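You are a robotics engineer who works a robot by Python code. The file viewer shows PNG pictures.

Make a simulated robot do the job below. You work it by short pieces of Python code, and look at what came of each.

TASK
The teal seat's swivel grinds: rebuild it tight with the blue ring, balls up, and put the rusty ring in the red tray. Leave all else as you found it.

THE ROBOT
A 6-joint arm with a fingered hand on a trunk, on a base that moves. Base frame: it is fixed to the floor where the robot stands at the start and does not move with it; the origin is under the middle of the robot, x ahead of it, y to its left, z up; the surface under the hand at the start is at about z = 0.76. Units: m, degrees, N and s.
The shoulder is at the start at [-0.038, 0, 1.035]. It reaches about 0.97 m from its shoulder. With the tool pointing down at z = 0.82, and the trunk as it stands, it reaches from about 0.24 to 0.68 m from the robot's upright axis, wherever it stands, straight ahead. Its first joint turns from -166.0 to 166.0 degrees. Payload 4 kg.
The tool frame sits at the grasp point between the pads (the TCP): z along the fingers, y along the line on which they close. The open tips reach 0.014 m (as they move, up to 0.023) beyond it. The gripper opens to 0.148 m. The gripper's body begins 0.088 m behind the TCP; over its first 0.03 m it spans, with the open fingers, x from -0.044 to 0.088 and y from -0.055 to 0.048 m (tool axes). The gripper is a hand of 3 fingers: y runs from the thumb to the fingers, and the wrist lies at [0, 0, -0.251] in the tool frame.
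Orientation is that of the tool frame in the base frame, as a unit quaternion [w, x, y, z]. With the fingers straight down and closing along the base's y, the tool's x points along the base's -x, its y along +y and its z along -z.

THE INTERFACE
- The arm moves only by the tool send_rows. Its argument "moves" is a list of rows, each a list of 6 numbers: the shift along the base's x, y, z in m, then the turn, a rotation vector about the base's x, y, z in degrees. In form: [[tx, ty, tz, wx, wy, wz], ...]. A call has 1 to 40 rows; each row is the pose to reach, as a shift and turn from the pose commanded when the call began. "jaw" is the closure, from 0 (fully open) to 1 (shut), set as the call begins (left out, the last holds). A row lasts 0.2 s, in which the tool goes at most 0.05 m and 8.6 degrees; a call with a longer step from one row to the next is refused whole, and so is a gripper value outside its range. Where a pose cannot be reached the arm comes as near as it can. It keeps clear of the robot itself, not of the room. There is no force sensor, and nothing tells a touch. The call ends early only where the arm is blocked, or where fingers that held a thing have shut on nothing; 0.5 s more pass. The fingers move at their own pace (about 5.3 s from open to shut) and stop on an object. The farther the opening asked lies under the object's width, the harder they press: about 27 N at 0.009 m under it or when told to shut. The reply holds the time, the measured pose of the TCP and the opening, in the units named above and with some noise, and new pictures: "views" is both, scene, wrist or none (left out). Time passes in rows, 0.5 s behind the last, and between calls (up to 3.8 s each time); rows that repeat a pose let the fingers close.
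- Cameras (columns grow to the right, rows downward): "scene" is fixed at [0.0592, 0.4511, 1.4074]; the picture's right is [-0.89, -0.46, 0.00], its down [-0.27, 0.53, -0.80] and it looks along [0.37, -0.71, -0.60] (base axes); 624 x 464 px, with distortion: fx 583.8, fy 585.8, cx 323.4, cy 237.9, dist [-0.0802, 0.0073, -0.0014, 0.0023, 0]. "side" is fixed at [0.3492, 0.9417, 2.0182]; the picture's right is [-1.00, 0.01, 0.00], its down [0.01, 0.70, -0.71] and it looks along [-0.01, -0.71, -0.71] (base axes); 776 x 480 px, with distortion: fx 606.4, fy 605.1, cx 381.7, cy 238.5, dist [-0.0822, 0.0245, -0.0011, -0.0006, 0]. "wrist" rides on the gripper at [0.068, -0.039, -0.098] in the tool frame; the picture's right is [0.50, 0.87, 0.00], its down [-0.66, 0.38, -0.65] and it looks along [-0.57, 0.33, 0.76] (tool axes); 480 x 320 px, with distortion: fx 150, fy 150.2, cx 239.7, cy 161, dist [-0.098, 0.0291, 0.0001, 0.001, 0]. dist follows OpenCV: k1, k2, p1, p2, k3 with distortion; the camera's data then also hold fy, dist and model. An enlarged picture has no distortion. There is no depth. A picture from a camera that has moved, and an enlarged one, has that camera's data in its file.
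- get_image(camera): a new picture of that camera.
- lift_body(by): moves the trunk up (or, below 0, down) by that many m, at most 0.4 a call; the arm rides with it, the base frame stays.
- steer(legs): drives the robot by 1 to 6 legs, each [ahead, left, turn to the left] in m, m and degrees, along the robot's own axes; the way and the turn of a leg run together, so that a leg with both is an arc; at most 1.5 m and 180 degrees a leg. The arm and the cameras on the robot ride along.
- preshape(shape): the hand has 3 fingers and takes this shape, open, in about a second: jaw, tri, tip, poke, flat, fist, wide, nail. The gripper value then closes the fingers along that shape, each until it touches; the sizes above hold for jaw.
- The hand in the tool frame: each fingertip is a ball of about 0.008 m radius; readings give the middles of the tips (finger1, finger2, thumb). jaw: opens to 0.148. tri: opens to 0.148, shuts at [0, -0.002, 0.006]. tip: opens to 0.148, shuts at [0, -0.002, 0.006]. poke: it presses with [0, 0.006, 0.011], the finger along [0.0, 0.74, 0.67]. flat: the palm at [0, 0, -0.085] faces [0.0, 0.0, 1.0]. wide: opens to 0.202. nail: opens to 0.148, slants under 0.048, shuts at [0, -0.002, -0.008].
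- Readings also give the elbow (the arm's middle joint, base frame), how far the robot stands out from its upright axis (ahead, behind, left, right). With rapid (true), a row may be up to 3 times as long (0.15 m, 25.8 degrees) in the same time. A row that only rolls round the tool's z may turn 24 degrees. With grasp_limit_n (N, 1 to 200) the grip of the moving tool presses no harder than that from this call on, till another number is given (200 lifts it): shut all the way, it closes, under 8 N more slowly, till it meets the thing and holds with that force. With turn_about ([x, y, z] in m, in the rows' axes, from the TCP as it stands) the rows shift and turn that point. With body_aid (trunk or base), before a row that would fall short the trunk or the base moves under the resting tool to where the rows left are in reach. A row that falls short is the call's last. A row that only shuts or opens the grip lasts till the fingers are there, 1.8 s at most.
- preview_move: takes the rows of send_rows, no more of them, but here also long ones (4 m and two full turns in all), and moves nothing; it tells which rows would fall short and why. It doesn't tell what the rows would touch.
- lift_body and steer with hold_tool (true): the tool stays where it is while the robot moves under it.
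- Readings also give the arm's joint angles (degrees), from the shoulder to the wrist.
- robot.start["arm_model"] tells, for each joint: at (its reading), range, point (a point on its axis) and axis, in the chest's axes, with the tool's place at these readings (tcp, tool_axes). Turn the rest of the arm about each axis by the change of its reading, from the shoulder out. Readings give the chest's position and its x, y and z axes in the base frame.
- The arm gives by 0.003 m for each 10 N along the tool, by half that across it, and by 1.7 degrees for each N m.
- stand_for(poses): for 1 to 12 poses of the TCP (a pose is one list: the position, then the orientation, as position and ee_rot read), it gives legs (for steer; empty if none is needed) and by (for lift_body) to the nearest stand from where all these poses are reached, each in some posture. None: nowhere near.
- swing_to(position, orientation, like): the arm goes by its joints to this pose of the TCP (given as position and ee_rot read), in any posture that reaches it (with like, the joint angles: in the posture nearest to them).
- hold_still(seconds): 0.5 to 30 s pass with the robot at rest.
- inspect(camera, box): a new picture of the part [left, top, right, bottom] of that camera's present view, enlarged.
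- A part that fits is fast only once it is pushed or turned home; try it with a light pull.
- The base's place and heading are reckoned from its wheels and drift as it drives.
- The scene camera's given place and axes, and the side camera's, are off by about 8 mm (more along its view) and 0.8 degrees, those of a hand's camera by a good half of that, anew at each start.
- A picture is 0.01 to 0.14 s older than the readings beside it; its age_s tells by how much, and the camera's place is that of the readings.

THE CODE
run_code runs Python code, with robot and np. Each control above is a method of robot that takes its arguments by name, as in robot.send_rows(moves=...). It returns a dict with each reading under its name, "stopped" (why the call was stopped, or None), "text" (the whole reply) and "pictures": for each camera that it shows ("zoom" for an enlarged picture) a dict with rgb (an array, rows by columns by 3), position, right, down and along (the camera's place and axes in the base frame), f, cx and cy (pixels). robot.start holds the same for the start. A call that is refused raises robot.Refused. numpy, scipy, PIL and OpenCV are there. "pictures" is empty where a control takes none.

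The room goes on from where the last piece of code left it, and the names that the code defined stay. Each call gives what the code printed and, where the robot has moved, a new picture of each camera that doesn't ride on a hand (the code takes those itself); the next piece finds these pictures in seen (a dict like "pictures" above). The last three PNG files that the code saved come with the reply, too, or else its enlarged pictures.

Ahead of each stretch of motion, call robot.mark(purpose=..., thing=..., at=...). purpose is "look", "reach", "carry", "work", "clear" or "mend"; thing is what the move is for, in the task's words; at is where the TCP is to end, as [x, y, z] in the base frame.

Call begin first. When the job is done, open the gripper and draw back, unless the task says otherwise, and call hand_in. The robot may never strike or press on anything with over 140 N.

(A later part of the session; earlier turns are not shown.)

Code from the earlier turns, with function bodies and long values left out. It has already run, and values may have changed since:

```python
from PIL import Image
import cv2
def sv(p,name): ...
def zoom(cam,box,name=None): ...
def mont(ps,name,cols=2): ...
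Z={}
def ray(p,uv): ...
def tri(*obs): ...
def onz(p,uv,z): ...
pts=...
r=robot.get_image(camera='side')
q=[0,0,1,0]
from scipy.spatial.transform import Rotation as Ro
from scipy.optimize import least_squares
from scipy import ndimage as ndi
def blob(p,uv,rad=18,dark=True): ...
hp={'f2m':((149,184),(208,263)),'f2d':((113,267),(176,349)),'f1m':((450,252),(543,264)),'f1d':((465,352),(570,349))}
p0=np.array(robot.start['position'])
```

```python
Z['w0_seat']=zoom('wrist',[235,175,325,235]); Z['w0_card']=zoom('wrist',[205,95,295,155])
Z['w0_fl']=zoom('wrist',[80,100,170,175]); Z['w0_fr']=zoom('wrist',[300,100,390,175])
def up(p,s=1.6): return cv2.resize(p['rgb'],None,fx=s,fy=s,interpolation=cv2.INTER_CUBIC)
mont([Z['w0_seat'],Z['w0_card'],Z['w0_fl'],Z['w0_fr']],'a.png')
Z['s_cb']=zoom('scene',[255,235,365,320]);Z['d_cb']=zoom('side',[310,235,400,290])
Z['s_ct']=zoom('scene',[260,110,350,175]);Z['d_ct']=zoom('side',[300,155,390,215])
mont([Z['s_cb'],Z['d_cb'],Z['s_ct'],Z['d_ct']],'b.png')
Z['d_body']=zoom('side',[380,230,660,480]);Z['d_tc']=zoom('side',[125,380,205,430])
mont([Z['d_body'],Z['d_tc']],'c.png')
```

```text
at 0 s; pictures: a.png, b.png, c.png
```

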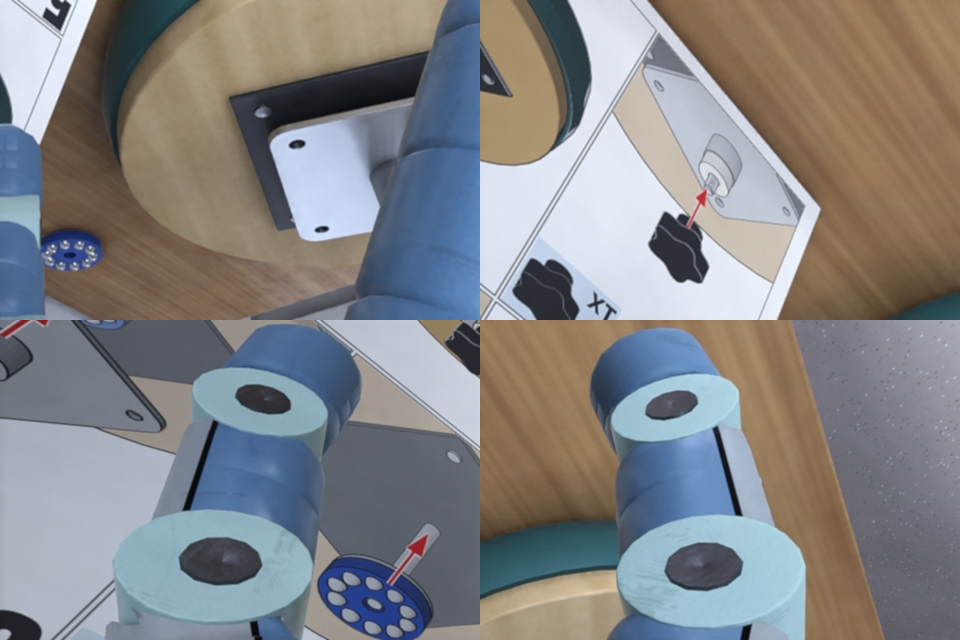

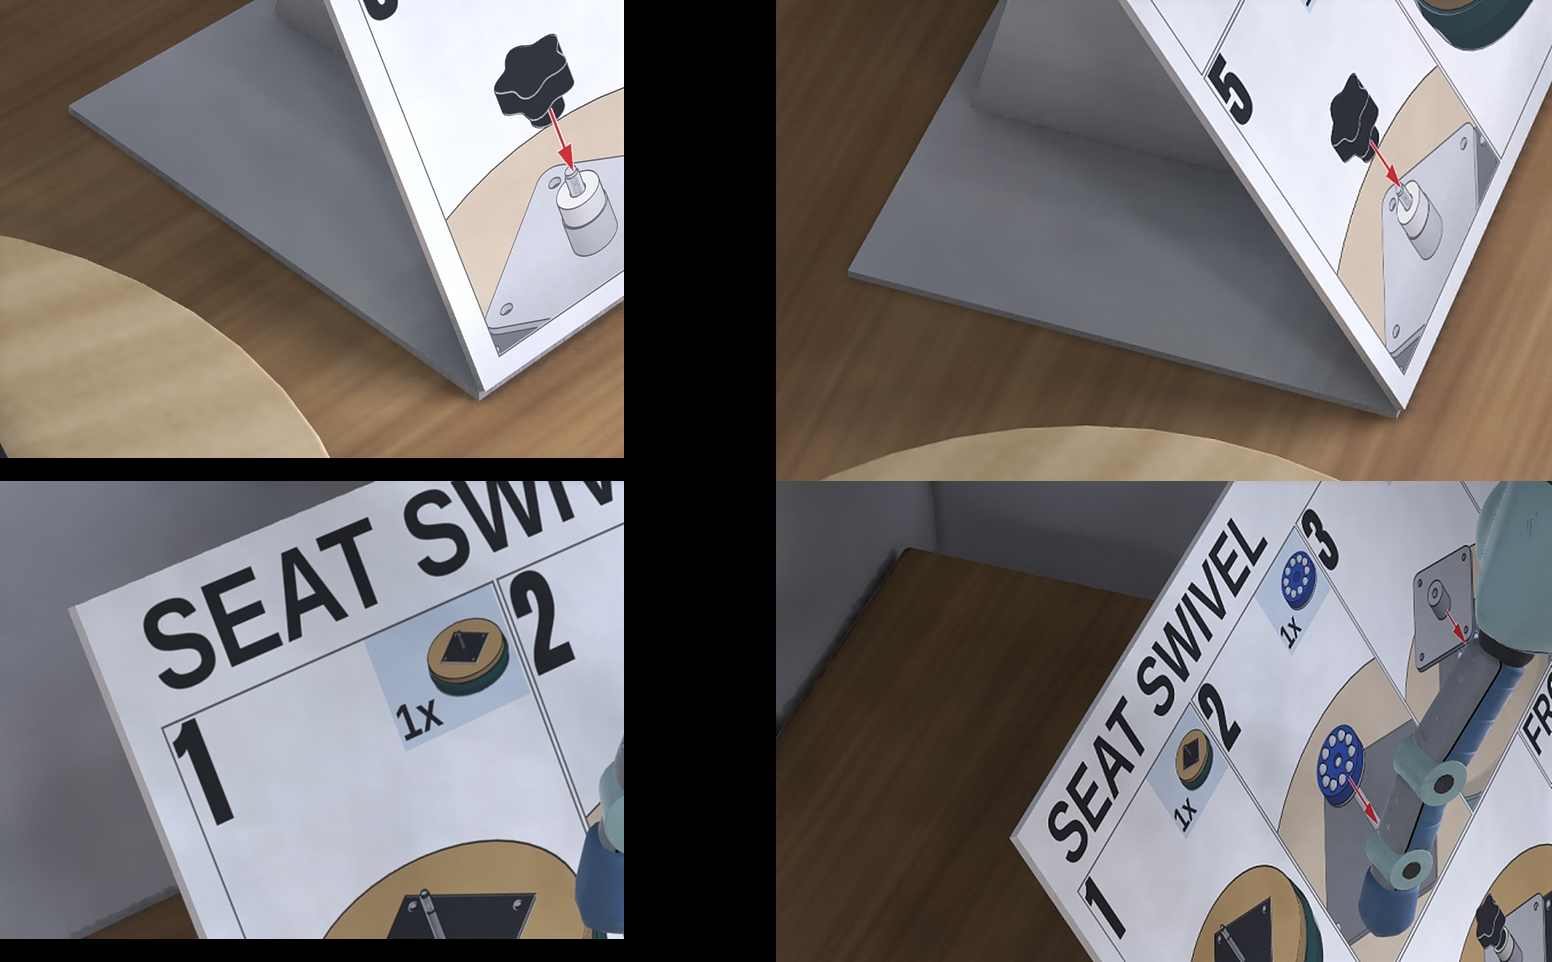

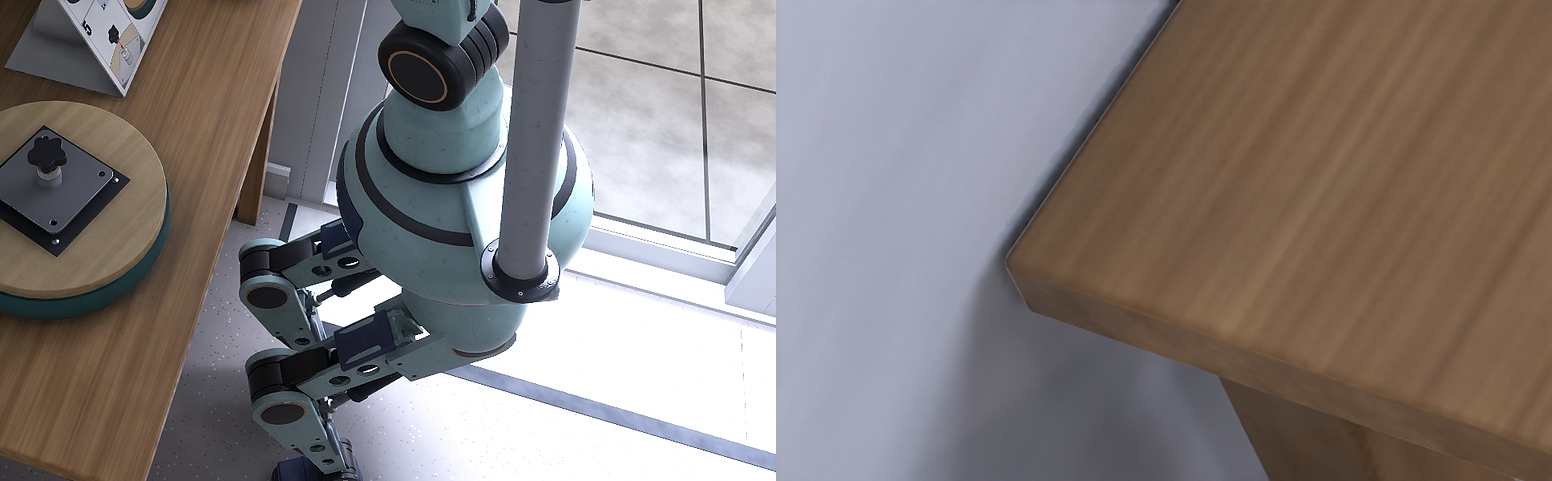

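```python
def qR(q): return Ro.from_quat([q[1],q[2],q[3],q[0]]).as_matrix()
def camid(p):
    x=np.array(p['position'])
    if np.linalg.norm(x-[0.0592,0.4511,1.4074])<1e-3: return 's'
    if np.linalg.norm(x-[0.3492,0.9417,2.0182])<1e-3: return 'd'
    return 'w'
def camR(p):
    M=np.array([p['right'],p['down'],p['along']]).T
    U,_,V=np.linalg.svd(M); return U@V
P={'s':np.zeros(6),'d':np.zeros(6),'w':np.zeros(6)}   # parameter blocks
PRI={'s':(np.zeros(6),np.array([.006,.006,.012]+[np.radians(.7)]*3)),'d':(np.zeros(6),np.array([.006,.006,.012]+[np.radians(.7)]*3)),'w':(np.zeros(6),np.array([.003,.003,.005]+[np.radians(.4)]*3))}
def campose(p,Q=None):
    Q=Q or P
    if '_R' not in p: p['_R']=camR(p); p['_id']=camid(p)
    R=p['_R']; d=Q[p['_id']]
    o=np.array(p['position'])+R@d[:3]; R=R@cv2.Rodrigues(d[3:])[0]
    if p['_id']=='w' and p.get('_pose') in Q:
        e=Q[p['_pose']]; dR=cv2.Rodrigues(e[3:])[0]; c=POSE[p['_pose']][0]
        o=c+dR@(o-c)+e[:3]; R=dR@R
    return o,R
def proj(p,X,Q=None):
    o,R=campose(p,Q); c=(np.asarray(X)-o)@R
    x=c[...,0]/c[...,2]; y=c[...,1]/c[...,2]
    if p.get('dist') is not None:
        k1,k2,p1,p2,k3=p['dist']; r2=x*x+y*y; s=1+k1*r2+k2*r2*r2
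        x,y=x*s+2*p1*x*y+p2*(r2+2*x*x), y*s+p1*(r2+2*y*y)+2*p2*x*y
    return np.stack([x*p['f']+p['cx'],y*p.get('fy',p['f'])+p['cy']],-1)
def ray(p,uv):
    u,v=uv
    if p.get('dist') is not None:
        K=np.array([[p['f'],0,p['cx']],[0,p.get('fy',p['f']),p['cy']],[0,0,1]])
        x,y=cv2.undistortPointsIter(np.array([[[u,v]]],float),K,np.array(p['dist'],float),None,None,(3,100,1e-9))[0,0]
    else:
        x=(u-p['cx'])/p['f']; y=(v-p['cy'])/p.get('fy',p['f'])
    o,R=campose(p); d=R@np.array([x,y,1]); return o,d/np.linalg.norm(d)
POSE={'h0':(np.array(robot.start['position']),qR(robot.start['ee_rot']))}
OBS=[]  # (picture, uv, fn(Q)->X, sigma px)
CON=[]  # fn(Q)->residuals
def addpt(name,*obs,sig=1.0):
    if name not in P: P[name]=tri(*obs)[0] if len(obs)>1 else onz(*obs[0],0.76)
    for p,uv in obs: OBS.append((p,np.array(uv,float),(lambda Q,n=name:Q[n]),sig,name))
FA={1:np.radians(30),2:np.radians(150),3:np.radians(270)}
def toolpt(Q,pose,x):
    c,R=POSE[pose]; v=R@x
    if pose in Q: e=Q[pose]; return c+cv2.Rodrigues(e[3:])[0]@v+e[:3]
    return c+v
def disc(Q,blk,f,side):
    r,w,z=Q[blk]; a=FA[f]
    return np.array([r*np.cos(a)-side*w*np.sin(a),r*np.sin(a)+side*w*np.cos(a),z])
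def adddisc(p,uv,pose,blk,f,side,sig=1.0):
    OBS.append((p,np.array(uv,float),(lambda Q:toolpt(Q,pose,disc(Q,blk,f,side))),sig,f'{pose}{blk}{f}{side}'))
def solve(show=True):
    ks=list(P); n=np.cumsum([0]+[len(P[k]) for k in ks])
    def un(x): return {k:x[n[i]:n[i+1]] for i,k in enumerate(ks)}
    def res(x):
        Q=un(x); r=[(proj(p,fn(Q),Q)-uv)/s for p,uv,fn,s,_ in OBS]
        r+=[np.atleast_1d(c(Q)) for c in CON]+[(Q[k]-m)/s for k,(m,s) in PRI.items()]
        return np.concatenate(r)
    S=least_squares(res,np.concatenate([P[k] for k in ks]),x_scale=0.001,loss='soft_l1',f_scale=2,max_nfev=40)
    P.update({k:v.copy() for k,v in un(S.x).items()}); sd=un(np.sqrt(np.diag(np.linalg.pinv(S.jac.T@S.jac))))
    print('cost',S.cost,'n',len(S.fun),len(S.x))
    for (p,uv,fn,s,nm) in OBS:
        e=proj(p,fn(P))-uv
        if np.linalg.norm(e)/s>2.2: print('  res',nm,camid(p),e)
    if show:
        for k in ks: print(k,P[k],'+-',sd[k])
    return sd
for k,(a,b) in pts.items(): addpt(k,(Z['s_plate'],a),(Z['d_plate'],b))
addpt('ring',(Z['s_ring'],(293,206)),(Z['d_ring'],(379,217)),(Z['w0_seat'],(69.5,255)))
addpt('blackB',(Z['w0_seat'],(230,97)));addpt('holeB',(Z['w0_seat'],(297,144)));addpt('holeA',(Z['w0_seat'],(321,229.5)));addpt('blackA',(Z['w0_seat'],(278,231)))
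addpt('cBLin',(Z['s_cb'],(499,356)),(Z['d_cb'],(628,374)),(Z['w0_card'],(325,208)))
addpt('arrow5',(Z['s_cb'],(573,171)),(Z['d_cb'],(625,187)),(Z['w0_card'],(227,187)),sig=1.5)
addpt('foot',(Z['s_cb'],(69,106)),(Z['d_cb'],(72,271)))
addpt('cTLin',(Z['s_ct'],(162,247)),(Z['d_ct'],(301,406)))
addpt('cring',(Z['s_h0'],(174,238.5)),(Z['d_h0'],(103,240)),(Z['w0_fl'],(374,284)))
addpt('tcorner',(Z['s_tray'],(590,262)),(Z['d_tray'],(665,184)),sig=2)
P['mO']=np.array([.066,.011,-.048]);P['dO']=np.array([.078,.010,-.017])
for k,(a,b) in hp.items():
    f=int(k[1]); blk=k[2]+'O'; side=1 if f==1 else -1
    adddisc(Z['s_h0'],blob(Z['s_h0'],a)[0],'h0',blk,f,side); adddisc(Z['d_h0'],blob(Z['d_h0'],b)[0],'h0',blk,f,side)
adddisc(Z['w0_fl'],(263,79),'h0','dO',3,1,2);adddisc(Z['w0_fl'],(221,240),'h0','mO',3,1,2)
adddisc(Z['w0_fr'],(191,85),'h0','dO',1,-1,2);adddisc(Z['w0_fr'],(223,246),'h0','mO',1,-1,2)
CON.append(lambda Q:np.array([Q['black'+k][2]-Q['blackA'][2] for k in 'BCD'])/0.0002)
CON.append(lambda Q:np.array([Q['hole'+k][2]-Q['holeA'][2] for k in 'BCD'])/0.0003)
CON.append(lambda Q:np.array([(Q['foot'][2]-0.003-Q['tcorner'][2])/0.0015,(Q['ring'][2]-0.009-Q['tcorner'][2])/0.002]))
sd=solve()
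```

```text
cost 16.091637933439852 n 126 69
  res cTLin d [-0.5847  2.2826]
s [-0.0012 -0.0018  0.0012 -0.0017 -0.0077  0.005 ] +- [0.0023 0.0032 0.0057 0.0024 0.0027 0.0017]
d [-0.0035  0.0001  0.0021  0.0029 -0.0067 -0.012 ] +- [0.0038 0.0041 0.0104 0.0027 0.0024 0.0018]
w [ 0.0035 -0.0026 -0.0059  0.0078  0.0047 -0.0054] +- [0.0004 0.0024 0.0029 0.002  0.0029 0.002 ]
blackA [0.5469 0.0717 0.8328] +- [0.0018 0.0025 0.0041]
blackB [ 0.4559 -0.0455  0.8327] +- [0.0012 0.0018 0.0041]
blackC [0.3392 0.0453 0.8328] +- [0.0007 0.0023 0.0041]
blackD [0.4297 0.1623 0.8328] +- [0.0012 0.003  0.0041]
holeA [0.5099 0.0671 0.8504] +- [0.0016 0.0024 0.004 ]
holeC [0.3763 0.0501 0.8505] +- [0.0008 0.0023 0.004 ]
holeD [0.4345 0.1256 0.8504] +- [0.0012 0.0028 0.004 ]
holeB [ 0.4516 -0.0083  0.8505] +- [0.0012 0.002  0.004 ]
ring [0.7456 0.0411 0.7724] +- [0.0031 0.0025 0.0044]
cBLin [ 0.3466 -0.1615  0.7753] +- [0.0006 0.0011 0.0044]
arrow5 [ 0.3476 -0.2145  0.8055] +- [0.0006 0.0009 0.0043]
foot [ 0.5274 -0.2139  0.7659] +- [0.0017 0.0015 0.0046]
cTLin [ 0.4708 -0.2046  1.0001] +- [0.0012 0.0011 0.0038]
cring [ 0.3912 -0.3347  0.9438] +- [0.0008 0.0007 0.0039]
tcorner [ 0.0192 -0.4974  0.7629] +- [0.0022 0.003  0.0046]
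mO [ 0.0661  0.0088 -0.0496] +- [0.0005 0.0006 0.0037]
dO [ 0.0778  0.0086 -0.0183] +- [0.0006 0.0005 0.0038]
at 0 s; pictures: none, as the robot has not moved
```

```python
CON.append(lambda Q:(Q['tcorner'][2]-0.76)/0.003)
sd=solve(False)
def axis(): return np.mean([P['black'+k] for k in 'ABCD'],0)
C=axis(); print(C,np.mean([P['hole'+k] for k in 'ABCD'],0),P['ring'],P['tcorner'],P['dO'])
def circ(c,r,n=90):
    a=np.linspace(0,2*np.pi,n); return np.array(c)+np.stack([r*np.cos(a),r*np.sin(a),0*a],1)
def draw(p,curves,s=1,col=None):
    im=cv2.resize(p['rgb'],None,fx=s,fy=s,interpolation=cv2.INTER_CUBIC).copy()
    cols=[(255,0,0),(0,255,0),(255,255,0),(0,255,255),(255,0,255),(255,128,0)]
    for i,c in enumerate(curves):
        uv=(proj(p,np.atleast_2d(c))+.5)*s-.5
        for u in uv:
            if abs(u).max()<5000: cv2.circle(im,(int(round(u[0]*16)),int(round(u[1]*16))),12 if len(uv)>1 else 40,col or cols[i%6],-1,cv2.LINE_AA,4)
    return im
def rz(p,uv,r):  # height at which ray meets cylinder of radius r (near side)
    o,d=ray(p,uv); a=d[:2]@d[:2]; b=(o-C)[:2]@d[:2]; c=((o-C)[:2]**2).sum()-r*r
    t=(-b-np.sqrt(b*b-a*c))/a; return (o+t*d)[2]
def rad(p,uv,c=None):
    c=C if c is None else c
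    o,d=ray(p,uv); t=-(o[:2]-c[:2])@d[:2]/(d[:2]@d[:2]); X=o+t*d; return round(float((d[0]*(X[1]-c[1])-d[1]*(X[0]-c[0]))/np.linalg.norm(d[:2])),5),round(float(X[2]),4)
s,d=Z['s_knob'],Z['d_knob']
print('hub',rad(s,(230,355)),rad(s,(391,335)),rad(d,(314,340)),rad(d,(463,335)))
print('spacer',rad(s,(221,295)),rad(s,(374,265)),rad(d,(315,290)),rad(d,(456,280)))
print('hub bottom',rz(s,(310,411),.016),rz(d,(390,403),.016),'hub top',rz(s,(305,349),.016),rz(d,(388,352),.016),'spacer top',rz(s,(300,302),.015))
print('lobes',[onz(d,uv,0.915)-C for uv in [(260,203),(372,277),(493,208),(455,98),(312,96)]])
print('lobes',[onz(s,uv,0.915)-C for uv in [(146,135),(186,231),(357,211),(403,103),(278,55)]])
cs=[circ([C[0],C[1],z],r) for z,r in [(P['holeA'][2],.016),(P['holeA'][2]+.018,.016),(P['holeA'][2]+.030,.015),(0.915,.026)]]
mont([draw(s,cs),draw(d,cs)],'a.png')
# table edge, body
b=Z['d_body']; E=[onz(b,uv,0.76) for uv in [(296,10),(222,235),(144,470)]];print(E)
print(onz(Z['d_tc'],(231,262),0.76),onz(Z['d_ct'],(129,67),0.76))
sil=[(338,190),(345,150),(362,118),(342,215),(594,190),(586,155),(572,132),(588,230),(575,255)]
def f(x):
    c=np.array([x[0],0,x[1]]);return [np.linalg.norm(np.cross(c-ray(b,uv)[0],ray(b,uv)[1]))-x[2] for uv in sil]
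S=least_squares(f,[-.1,.75,.16]);print(S.x,S.fun)
```

```text
cost 16.226364648021775 n 127 69
  res cTLin d [-0.5879  2.3087]
[0.4431 0.059  0.8311] [0.4433 0.0591 0.8488] [0.7463 0.0416 0.7705] [ 0.0188 -0.4979  0.7608] [ 0.0779  0.0085 -0.0169]
hub (0.01577, 0.8538) (-0.01573, 0.8495) (0.01618, 0.8521) (-0.01581, 0.8497)
spacer (0.01511, 0.8705) (-0.01477, 0.8697) (0.01511, 0.8694) (-0.01497, 0.8691)
hub bottom 0.8493674605603397 0.8486572980260083 hub top 0.8666978613118517 0.8665672521394472 spacer top 0.8785203791300065
lobes [array([0.0234, 0.0143, 0.0839]), array([-0.0007,  0.0334,  0.0839]), array([-0.0248,  0.0154,  0.0839]), array([-0.0158, -0.0137,  0.0839]), array([ 0.0143, -0.0141,  0.0839])]
lobes [array([0.0164, 0.0155, 0.0839]), array([-0.0063,  0.0324,  0.0839]), array([-0.0312,  0.014 ,  0.0839]), array([-0.0218, -0.0136,  0.0839]), array([ 0.0077, -0.0138,  0.0839])]
[array([ 0.0731, -0.3436,  0.76  ]), array([0.2171, 0.0829, 0.76  ]), array([0.3242, 0.3978, 0.76  ])]
[0.8926 0.2343 0.76  ] [ 0.5836 -0.6891  0.76  ]
[-0.1204  0.7491  0.167 ] [ 0.0012 -0.0005 -0.001   0.0003  0.0022  0.0015 -0.0016  0.0002 -0.0024]
at 0 s; pictures: a.png
```

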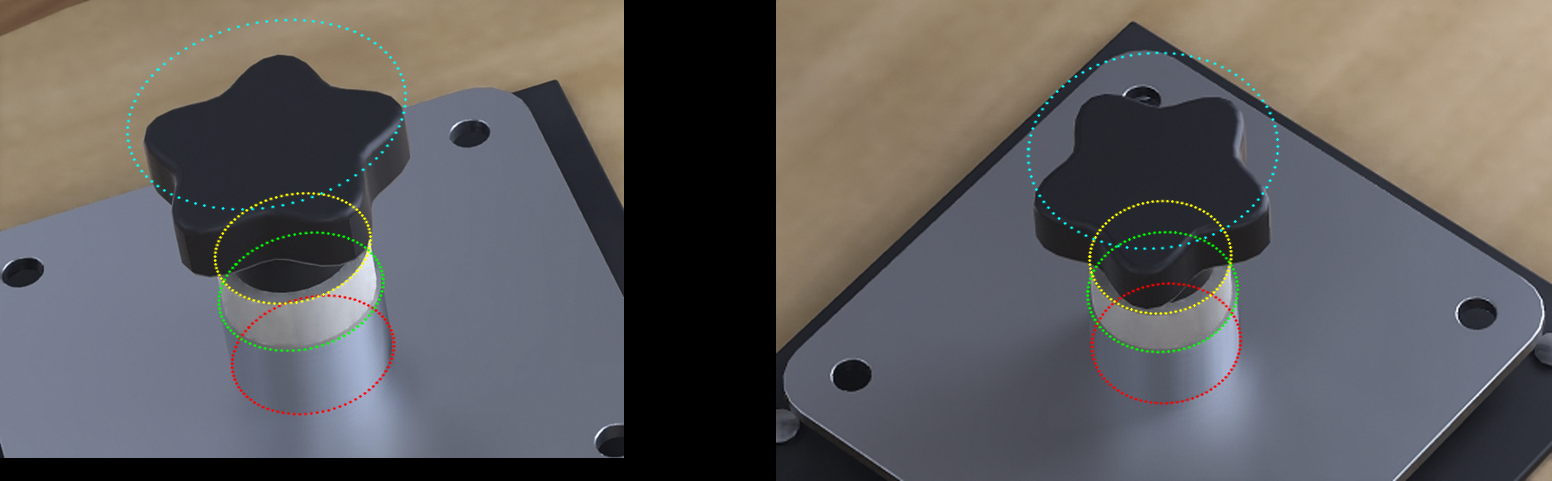

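```python
R0=np.diag([-1.,1,-1])
cmd={'p':np.array(robot.start['position']),'yaw':0.0}
LOG=[]
def yawof(r,near=None):
    M=qR(r['ee_rot'])@R0.T; y=np.degrees(np.arctan2(M[1,0]-M[0,1],M[0,0]+M[1,1])); near=cmd['yaw'] if near is None else near
    return y+360*np.round((near-y)/360)
def rep(r):
    global last
    last=r; LOG.append((dict(p=cmd['p'].copy(),yaw=cmd['yaw']),{k:v for k,v in r.items() if k not in('pictures','text')}))
    z=qR(r['ee_rot'])[:,2]
    print('t',r['clock'],'stop',r['stopped'],'pos',r['position'],'err mm',np.round((np.array(r['position'])-cmd['p'])*1000,1),'yaw %.2f (cmd %.2f)'%(yawof(r),cmd['yaw']),'tilt',np.round(np.degrees(z[:2]),2),'open',r['opening'])
    t=np.array(r['fingertips']); print('   tips r',np.hypot(t[:,0],t[:,1]),'z',t[:,2],'j',r['joint angles'],'chest',r['chest position'])
def rows_from(path):
    return [[float(v) for v in np.array(q[:3])-cmd['p']]+[0.,0.,float(q[3]-cmd['yaw'])] for q in path]
def send(path,**kw):
    r=robot.send_rows(moves=rows_from(path),**kw)
    cmd['p']=np.array(path[-1][:3],float); cmd['yaw']=float(path[-1][3]); rep(r)
    if r['stopped']: print(r['text'])
    return r
def here(): return np.r_[cmd['p'],cmd['yaw']]
def plan(wps,v=0.04,w=8.3,smooth=0.8):
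    """rows through waypoints [x,y,z,yaw]; v may be a list per leg; corners and ends are rounded"""
    W=np.array([here()]+[np.array(q,float) for q in wps]); vs=np.broadcast_to(v,len(W)-1)
    dt=[max(np.linalg.norm(b[:3]-a[:3])/vv,abs(b[3]-a[3])/w,1e-3) for a,b,vv in zip(W[:-1],W[1:],vs)]
    T=np.r_[0,np.cumsum(dt)]; n=int(np.ceil(T[-1]+2*smooth-1e-6)); ts=np.linspace(-smooth,T[-1]+smooth,n+1)[1:]
    k=np.linspace(-smooth,smooth,21)
    return [np.array([np.interp(t+k,T,W[:,i]).mean() for i in range(4)]) for t in ts]
def jaw(o): return float(np.clip(1-o/0.148,0,1))
path=plan([[0.348,0.029,0.99,-150]])
print(len(path),robot.preview_move(moves=rows_from(path))['text'])
robot.mark(purpose='reach',thing='star knob of the swivel',at=[0.443,0.059,0.914])
r=send(path,jaw=jaw(0.078))
if not r['stopped']:
    r=robot.steer(legs=[[0.095,0.03,0]]); print(r['text'])
    cmd['p']=np.array(r['position']); cmd['yaw']=yawof(r); rep(r)
    w=robot.get_image(camera='wrist')['pictures']['wrist']; Image.fromarray(draw(w,[circ([C[0],C[1],0.908],.026)]+[P[k] for k in pts],2)).save('a.png')
```

```text
20 every row is in reach
fingertips at the last pose, as now bent (base frame): [[0.43, 0.029, 0.984], [0.307, -0.042, 0.984], [0.307, 0.1, 0.984]]
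t 4.5 stop None pos [0.3469, 0.028, 0.9911] err mm [-1.1 -1.   1.1] yaw -149.87 (cmd -150.00) tilt [ 0.36 -0.02] open 0.0769
   tips r [0.046  0.0461 0.0469] z [0.0061 0.0061 0.0048] j [-4.8, -4.5, 0.0, 117.8, -1.2, 55.8, 65.3] chest [-0.0683, -0.0001, 1.0401]
clock: 6.0
position: [0.4443, 0.0582, 0.9901]
ee_rot: [0.001, 0.965, 0.261, 0.003]
opening: 0.0769
shape: jaw
fingertips: [[0.0399, 0.0228, 0.0061], [-0.0397, 0.0235, 0.0061], [0.0, -0.0469, 0.0048]]
joint angles: [-4.8, -4.4, 0.0, 117.8, -1.1, 55.8, 65.1]
elbow: [0.1363, 0.0314, 1.4021]
trunk travel left (down, up): [-0.185, 0.131]
robot x, y, heading: [0.0969, 0.0261, -0.1]
stands out: [0.426, 0.311, 0.338, 0.26]
chest position: [0.0291, 0.0286, 1.0403]
chest axes: [[0.9828, 0.0005, -0.1846], [-0.0006, 1.0, -0.0002], [0.1846, 0.0003, 0.9828]]
t 6.0 stop None pos [0.4443, 0.0582, 0.9901] err mm [0. 0. 0.] yaw -149.73 (cmd -149.73) tilt [ 0.36 -0.02] open 0.0769
   tips r [0.046  0.0461 0.0469] z [0.0061 0.0061 0.0048] j [-4.8, -4.4, 0.0, 117.8, -1.1, 55.8, 65.1] chest [0.0291, 0.0286, 1.0403]
at 6 s; pictures: scene, side, a.png
```

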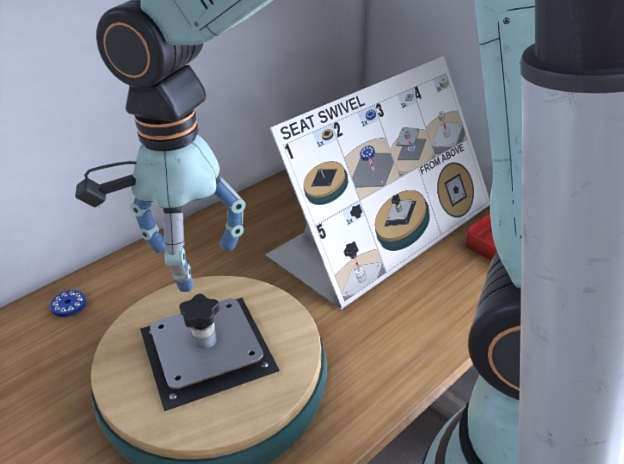

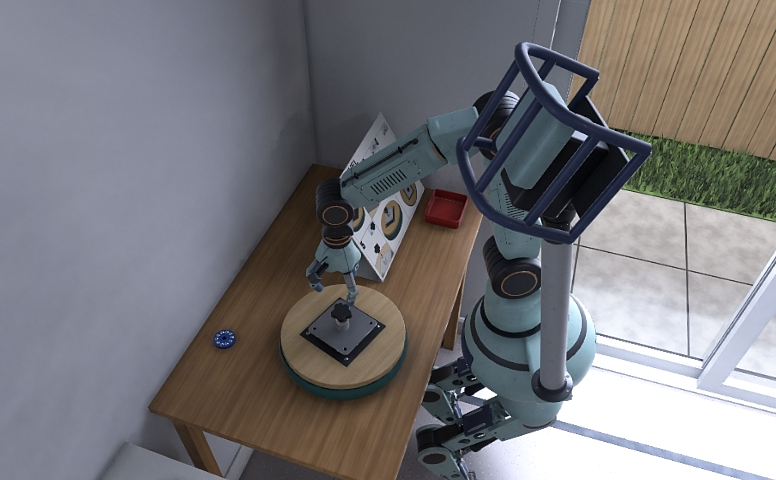

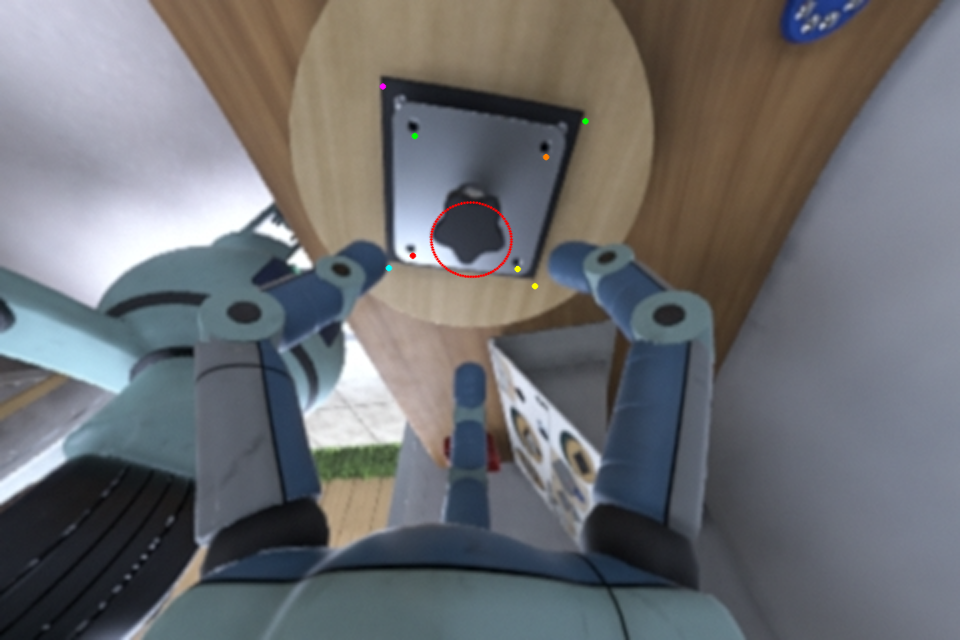

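```python
def setpose(name,r,sp=0.0004,sa=0.12):
    POSE[name]=(np.array(r['position']),qR(r['ee_rot'])); P[name]=np.zeros(6); PRI[name]=(np.zeros(6),np.array([sp]*3+[np.radians(sa)]*3))
setpose('h1',last)
def wz(box,pose):
    p=zoom('wrist',box); p['_pose']=pose; return p
Z['w1_pl']=wz([165,30,315,148],'h1'); Z['w1_ring']=wz([375,0,455,40],'h1'); Z['w1_card']=wz([225,150,325,245],'h1'); Z['w1_fl']=wz([95,110,205,185],'h1'); Z['w1_fr']=wz([265,110,375,185],'h1')
mont([draw(Z['w1_pl'],[],2)],'a.png',1)
mont([Z['w1_ring'],Z['w1_card'],Z['w1_fl'],Z['w1_fr']],'b.png')
Z['s_h1']=zoom('scene',[115,175,265,300]);Z['d_h1']=zoom('side',[295,250,380,310]);Z['s_card']=zoom('scene',[345,50,490,190])
mont([Z['s_h1'],Z['d_h1'],Z['s_card']],'c.png')
print(Z['w1_pl']['position'],Z['w1_ring']['position'],Z['w1_card']['position'],Z['w1_pl']['along'],Z['w1_ring']['along'])
print(POSE['h1'][1].T@(Z['w1_pl']['position']-POSE['h1'][0]),POSE['h0'][1].T@(Z['w0_seat']['position']-POSE['h0'][0]),POSE['h1'][1].T@camR(Z['w1_pl']),POSE['h0'][1].T@camR(Z['w0_seat']))
```

```text
[0.4834 0.1274 1.0882] [0.4834 0.1274 1.0882] [0.4834 0.1274 1.0882] [-0.321  -0.5677 -0.7581] [-0.321  -0.5677 -0.7581]
[ 0.0692 -0.0397 -0.0979] [ 0.0669 -0.0379 -0.0995] [[ 0.4997 -0.6545 -0.5674]
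 [ 0.8662  0.3788  0.3258]
 [ 0.0017 -0.6543  0.7563]] [[ 0.5002 -0.6562 -0.565 ]
 [ 0.8659  0.3788  0.3267]
 [-0.0004 -0.6527  0.7576]]
at 6 s; pictures: a.png, b.png, c.png
```

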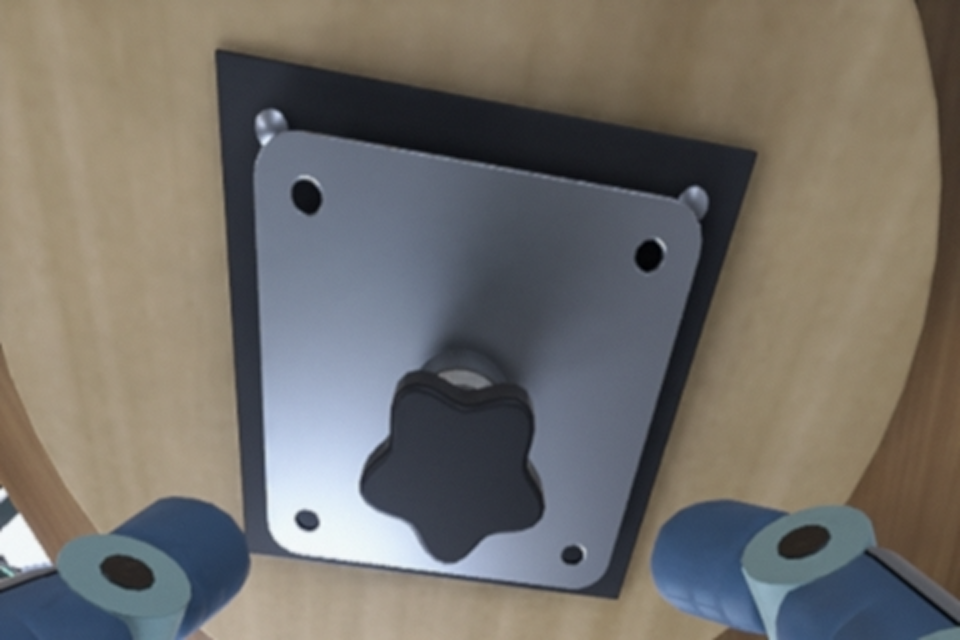

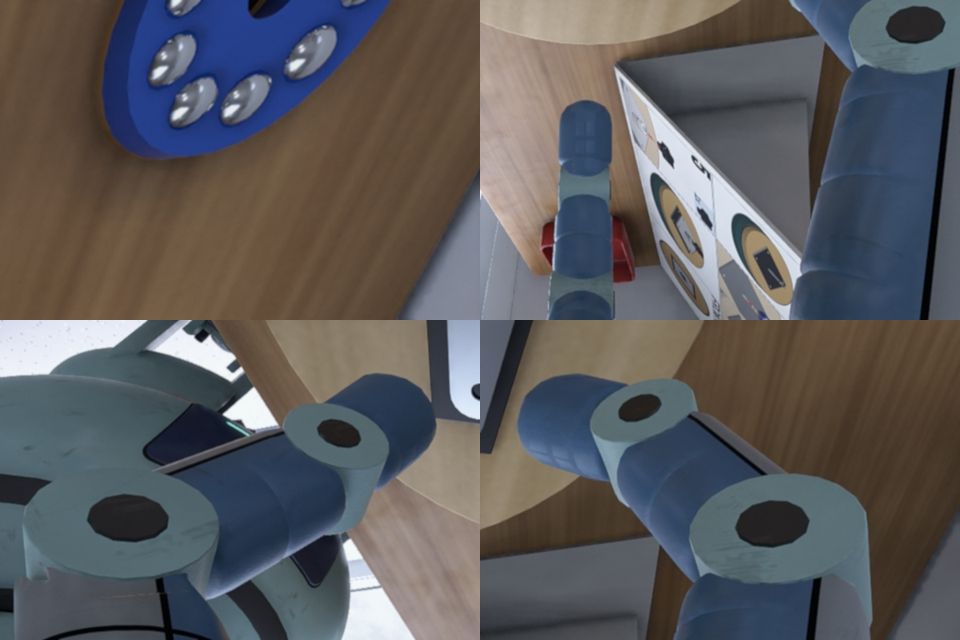

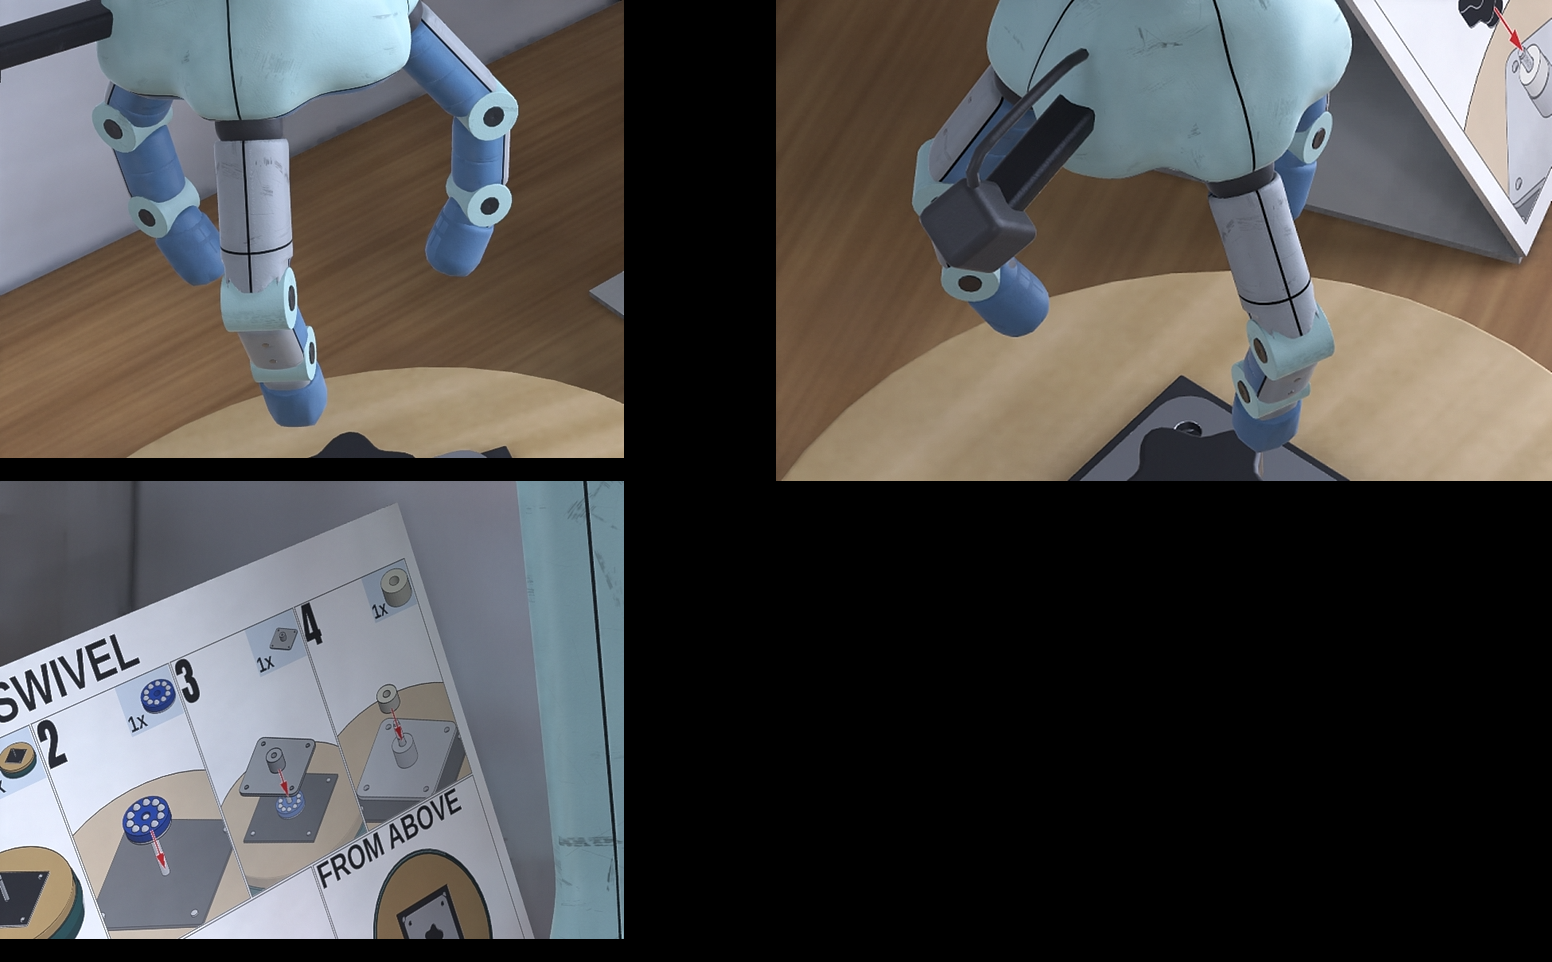

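```python
WO=np.array([0.068,-0.039,-0.098]); WR=camR(dict(right=[.5,.866,0],down=[-.6555,.3785,-.6535],along=[-.566,.3268,.757]))
def campose(p,Q=None):
    Q=Q or P
    if '_R' not in p: p['_R']=camR(p); p['_id']=camid(p)
    d=Q[p['_id']]
    if p['_id']=='w' and p.get('_pose') in POSE:
        c,Rt=POSE[p['_pose']]; e=Q.get(p['_pose'],np.zeros(6)); Rt=cv2.Rodrigues(e[3:])[0]@Rt
        o=c+e[:3]+Rt@WO; R=Rt@WR
    else: o=np.array(p['position']); R=p['_R']
    return o+R@d[:3],R@cv2.Rodrigues(d[3:])[0]
for k in Z:
    if k.startswith('w0') : Z[k]['_pose']='h0'
P['h0']=np.zeros(6); PRI['h0']=(np.zeros(6),np.array([.003,.003,.001,.002,.002,.006]))
PRI['h1']=(np.zeros(6),np.array([.001]*3+[.002]*3))
h=lambda u,v:((u+.5)/2-.5,(v+.5)/2-.5)
w=Z['w1_pl']
for k,uv in {'blackD':(216,49),'blackA':(757,152),'blackB':(618,599),'blackC':(246,553),'holeD':(307,194),'holeA':(651,253.5),'holeB':(573,554),'holeC':(307,519)}.items(): addpt(k,(w,h(*uv)),sig=0.6 if k!='blackC' else 2)
addpt('foot',(Z['w1_card'],(344,36)),sig=1.5);addpt('cBLin',(Z['w1_card'],(141,78)),sig=1.5)
def fingerblocks(tag,m,d):
    for f in (1,2,3):
        P[f'm{tag}{f}']=np.array(m,float);P[f'd{tag}{f}']=np.array(d,float)
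        for j in 'md':
            CON.append(lambda Q,a=f'{j}{tag}{f}',b=f'{j}{tag}{f%3+1}',o=j+'O':np.r_[(Q[a]-Q[b])[[0,2]]/0.001,(Q[a][1]-Q[o][1])/0.0003])
fingerblocks('A',[.07,.0088,-.05],[.06,.0085,-.017])
L=[('w1_fl',(339,113),'d',3,1),('w1_fl',(128,198),'m',3,1),('w1_fr',(160,87),'d',1,-1),('w1_fr',(292,203),'m',1,-1),
('s_h1',(113,129),'m',1,-1),('s_h1',(147,218),'d',1,-1),('s_h1',(493,116),'m',2,1),('s_h1',(489,205),'d',2,1),('s_h1',(291,298),'m',3,-1),('s_h1',(312,353),'d',3,-1),
('d_h1',(194,284),'d',1,-1),('d_h1',(484,349),'m',3,1),('d_h1',(468,392),'d',3,1),('d_h1',(542,138),'d',2,1)]
for k,uv,j,f,s in L: adddisc(Z[k],uv,'h1',f'{j}A{f}',f,s,1.5 if k[0]=='w' else 1)
sd=solve()
C=axis();print(C)
```

```text
cost 50.97177175158459 n 205 99
  res cTLin d [-0.6156  2.5441]
s [-0.0011  0.0008 -0.0005 -0.0018 -0.0105  0.0065] +- [0.0018 0.0023 0.0042 0.0017 0.0021 0.0019]
d [-0.0004 -0.0001 -0.0025  0.0008 -0.0095 -0.0107] +- [0.0028 0.0029 0.0079 0.0018 0.002  0.0021]
w [ 0.004  -0.0022 -0.0042  0.0065  0.0048 -0.0059] +- [0.0003 0.0016 0.002  0.0015 0.002  0.0016]
blackA [0.5489 0.0742 0.8303] +- [0.0012 0.0011 0.0025]
blackB [ 0.4579 -0.0432  0.8302] +- [0.0011 0.0012 0.0025]
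blackC [0.3405 0.0479 0.8303] +- [0.0011 0.0011 0.0025]
blackD [0.4314 0.165  0.8303] +- [0.001  0.0012 0.0025]
holeA [0.512  0.0697 0.848 ] +- [0.0011 0.0011 0.0024]
holeC [0.3777 0.0527 0.848 ] +- [0.001  0.0011 0.0025]
holeD [0.4363 0.1283 0.8479] +- [0.001  0.0011 0.0024]
holeB [ 0.4533 -0.0059  0.848 ] +- [0.001  0.0011 0.0024]
ring [0.7487 0.0439 0.7702] +- [0.0021 0.0014 0.0026]
cBLin [ 0.3483 -0.1596  0.7722] +- [0.0012 0.0016 0.0026]
arrow5 [ 0.3494 -0.2126  0.8026] +- [0.0013 0.0018 0.0026]
foot [ 0.5297 -0.2117  0.7633] +- [0.0014 0.002  0.0026]
cTLin [ 0.4724 -0.2029  0.998 ] +- [0.0012 0.0018 0.0025]
cring [ 0.3928 -0.3331  0.9414] +- [0.0014 0.0023 0.0024]
tcorner [ 0.0207 -0.4943  0.7603] +- [0.0029 0.0039 0.0025]
mO [ 0.0661  0.0087 -0.0472] +- [0.0004 0.0002 0.0024]
dO [ 0.0779  0.0084 -0.0158] +- [0.0005 0.0002 0.0024]
h1 [-0.0001 -0.0002 -0.0002 -0.0001  0.0022 -0.0004] +- [0.0009 0.001  0.0008 0.0018 0.002  0.0018]
h0 [ 0.001   0.0016  0.0001 -0.001   0.0003 -0.0002] +- [0.0014 0.002  0.0008 0.0019 0.0017 0.0026]
mA1 [ 0.0633  0.0089 -0.0456] +- [0.0004 0.0003 0.0024]
dA1 [ 0.0585  0.0085 -0.0125] +- [0.0004 0.0003 0.0024]
mA2 [ 0.0632  0.0087 -0.0458] +- [0.0005 0.0004 0.0025]
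dA2 [ 0.058   0.0085 -0.013 ] +- [0.0005 0.0003 0.0024]
mA3 [ 0.0649  0.0087 -0.0466] +- [0.0004 0.0002 0.0024]
dA3 [ 0.0521  0.0082 -0.0151] +- [0.0004 0.0002 0.0024]
[0.4447 0.061  0.8303]
at 6 s; pictures: none, as the robot has not moved
```

```python
del CON[-6:]
def fingerblocks(tag,m,d):
    for f in (1,2,3):
        P[f'm{tag}{f}']=np.array(m,float);P[f'd{tag}{f}']=np.array(d,float)
        for j,v in zip('md',(m,d)):
            CON.append(lambda Q,a=f'{j}{tag}{f}',o=j+'O':(Q[a][1]-Q[o][1])/0.0003)
            PRI[f'{j}{tag}{f}']=(np.array(v,float),np.array([.02,.02,.02]))
    for j in 'md': CON.append(lambda Q,a=f'{j}{tag}1',b=f'{j}{tag}2':(Q[a]-Q[b])[[0,2]]/0.001)
fingerblocks('A',[.063,.0088,-.046],[.056,.0085,-.014])
sd=solve(False);C=axis();print(C,P['w'],sd['w'])
path=plan([[C[0],C[1],0.932,-251]])
print(len(path),robot.preview_move(moves=rows_from(path))['text'])
r=send(path)
def setpose(name,r,sp=0.001,sa=0.12):
    POSE[name]=(np.array(r['position']),qR(r['ee_rot'])); P[name]=np.zeros(6); PRI[name]=(np.zeros(6),np.array([sp]*3+[np.radians(sa)]*3))
setpose('h2',r)
def camtcp(p):
    Rt=camR(p)@WR.T; return np.array(p['position'])-Rt@WO
Z['w2']=robot.get_image(camera='wrist')['pictures']['wrist'];Z['w2']['_pose']='h2'
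print('camtcp-cmd',camtcp(Z['w2'])-cmd['p'])
Image.fromarray(draw(Z['w2'],[circ([C[0],C[1],0.907],.026)]+[P[k] for k in pts],2)).save('a.png')
def tips(pose,r): return [toolpt(P,pose,np.array(t)) for t in r['fingertips']]
def ball(p,X,r=0.008):
    o,R=campose(p); d=(X-o)/np.linalg.norm(X-o); a=np.cross(d,[0,0,1.]);a/=np.linalg.norm(a);b=np.cross(d,a);t=np.linspace(0,2*np.pi,40)[:,None]
    return X+r*(np.cos(t)*a+np.sin(t)*b)
Z['s_h2']=zoom('scene',[120,220,280,345]);Z['d_h2']=zoom('side',[300,270,385,330])
mont([draw(Z[k],[ball(Z[k],X) for X in tips('h2',r)]) for k in('s_h2','d_h2')],'b.png')
```

```text
cost 23.719178528517205 n 215 99
  res cTLin d [-0.6178  2.5632]
[0.4447 0.0609 0.8301] [ 0.004  -0.0021 -0.0044  0.0066  0.0048 -0.0062] [0.0003 0.0015 0.0019 0.0015 0.002  0.0016]
14 every row is in reach
fingertips at the last pose, as now bent (base frame): [[0.436, 0.015, 0.927], [0.41, 0.091, 0.927], [0.489, 0.076, 0.927]]
t 9.0 stop None pos [0.4447, 0.0612, 0.9327] err mm [0.  0.3 0.7] yaw -251.04 (cmd -251.00) tilt [ 0.19 -0.13] open 0.0769
   tips r [0.046  0.0461 0.0469] z [0.0061 0.0061 0.0048] j [-5.2, 0.8, 0.0, 122.3, -1.5, 46.3, 167.3] chest [0.0291, 0.0286, 1.0403]
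camtcp-cmd [0.0011 0.0004 0.0011]
at 9 s; pictures: scene, side, a.png, b.png
```

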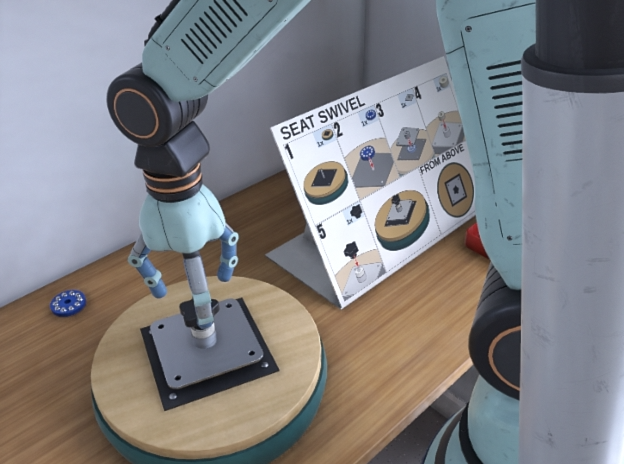

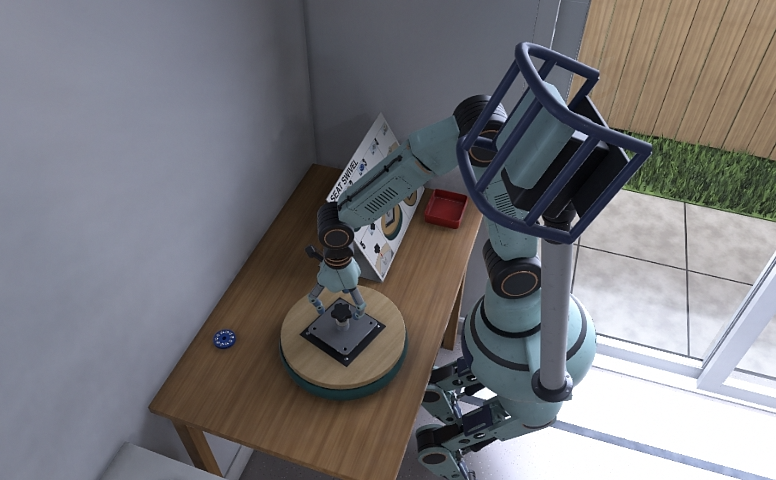

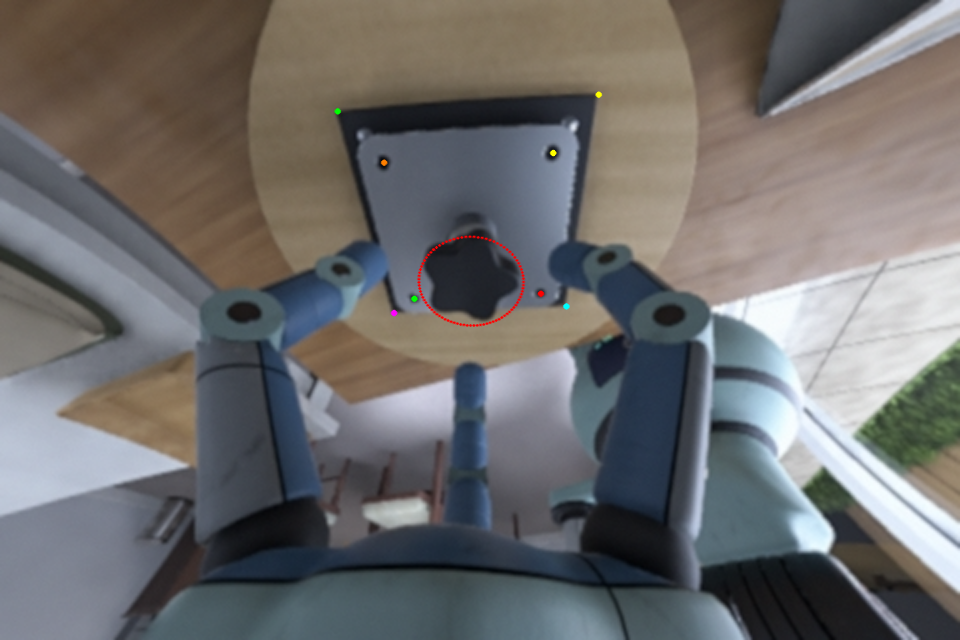

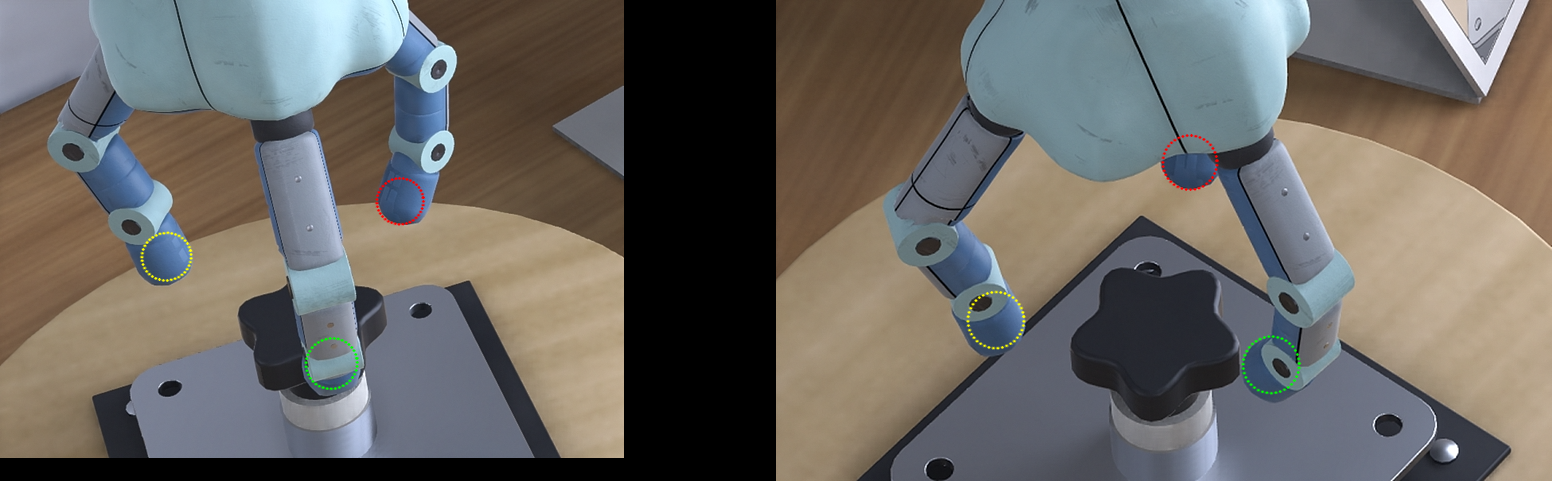

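```python
Z['w2_pl']=wz([160,38,310,168],'h2')
mont([draw(Z['w2_pl'],[],2)],'a.png',1)
L=[('s_h2',(73,152),'m',3,-1),('s_h2',(131,227),'d',3,-1),('s_h2',(438,69),'m',1,1),('s_h2',(437,152),'d',1,1),
('d_h2',(152,246),'m',3,-1),('d_h2',(204,301),'d',3,-1),('d_h2',(512,302),'m',2,1),('d_h2',(505,367),'d',2,1)]
for k,uv,j,f,s in L:
    b=blob(Z[k],uv,14)[0]; print(uv,b,proj(Z[k],toolpt(P,'h2',disc(P,f'{j}A{f}',f,s))))
    adddisc(Z[k],b if np.linalg.norm(b-uv)<2 else uv,'h2',f'{j}A{f}',f,s)
print({k:proj(Z['w2_pl'],P[k])*2+.5 for k in pts})
```

```text
(73, 152) [ 72.4361 151.733 ] [ 73.1805 150.0516]
(131, 227) [130.6214 226.9443] [130.9634 226.0301]
(438, 69) [438.2741  69.1465] [438.2955  68.5405]
(437, 152) [437.6417 152.0291] [437.61   151.4214]
(152, 246) [151.8251 245.9617] [152.2052 243.6244]
(204, 301) [204.2323 302.8866] [204.5589 301.3565]
(512, 302) [512.1453 302.821 ] [512.5309 300.4214]
(505, 367) [504.816  367.7336] [504.0963 365.1076]
{'blackA': array([157.405 ,  92.1629]), 'blackB': array([792.6923,  52.4425]), 'blackC': array([703.5904, 568.9434]), 'blackD': array([306.5588, 584.1858]), 'holeA': array([276.9738, 227.3099]), 'holeC': array([644.4508, 540.0352]), 'holeD': array([353.7591, 551.6166]), 'holeB': array([677.5844, 205.4219])}
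at 9 s; pictures: a.png
```

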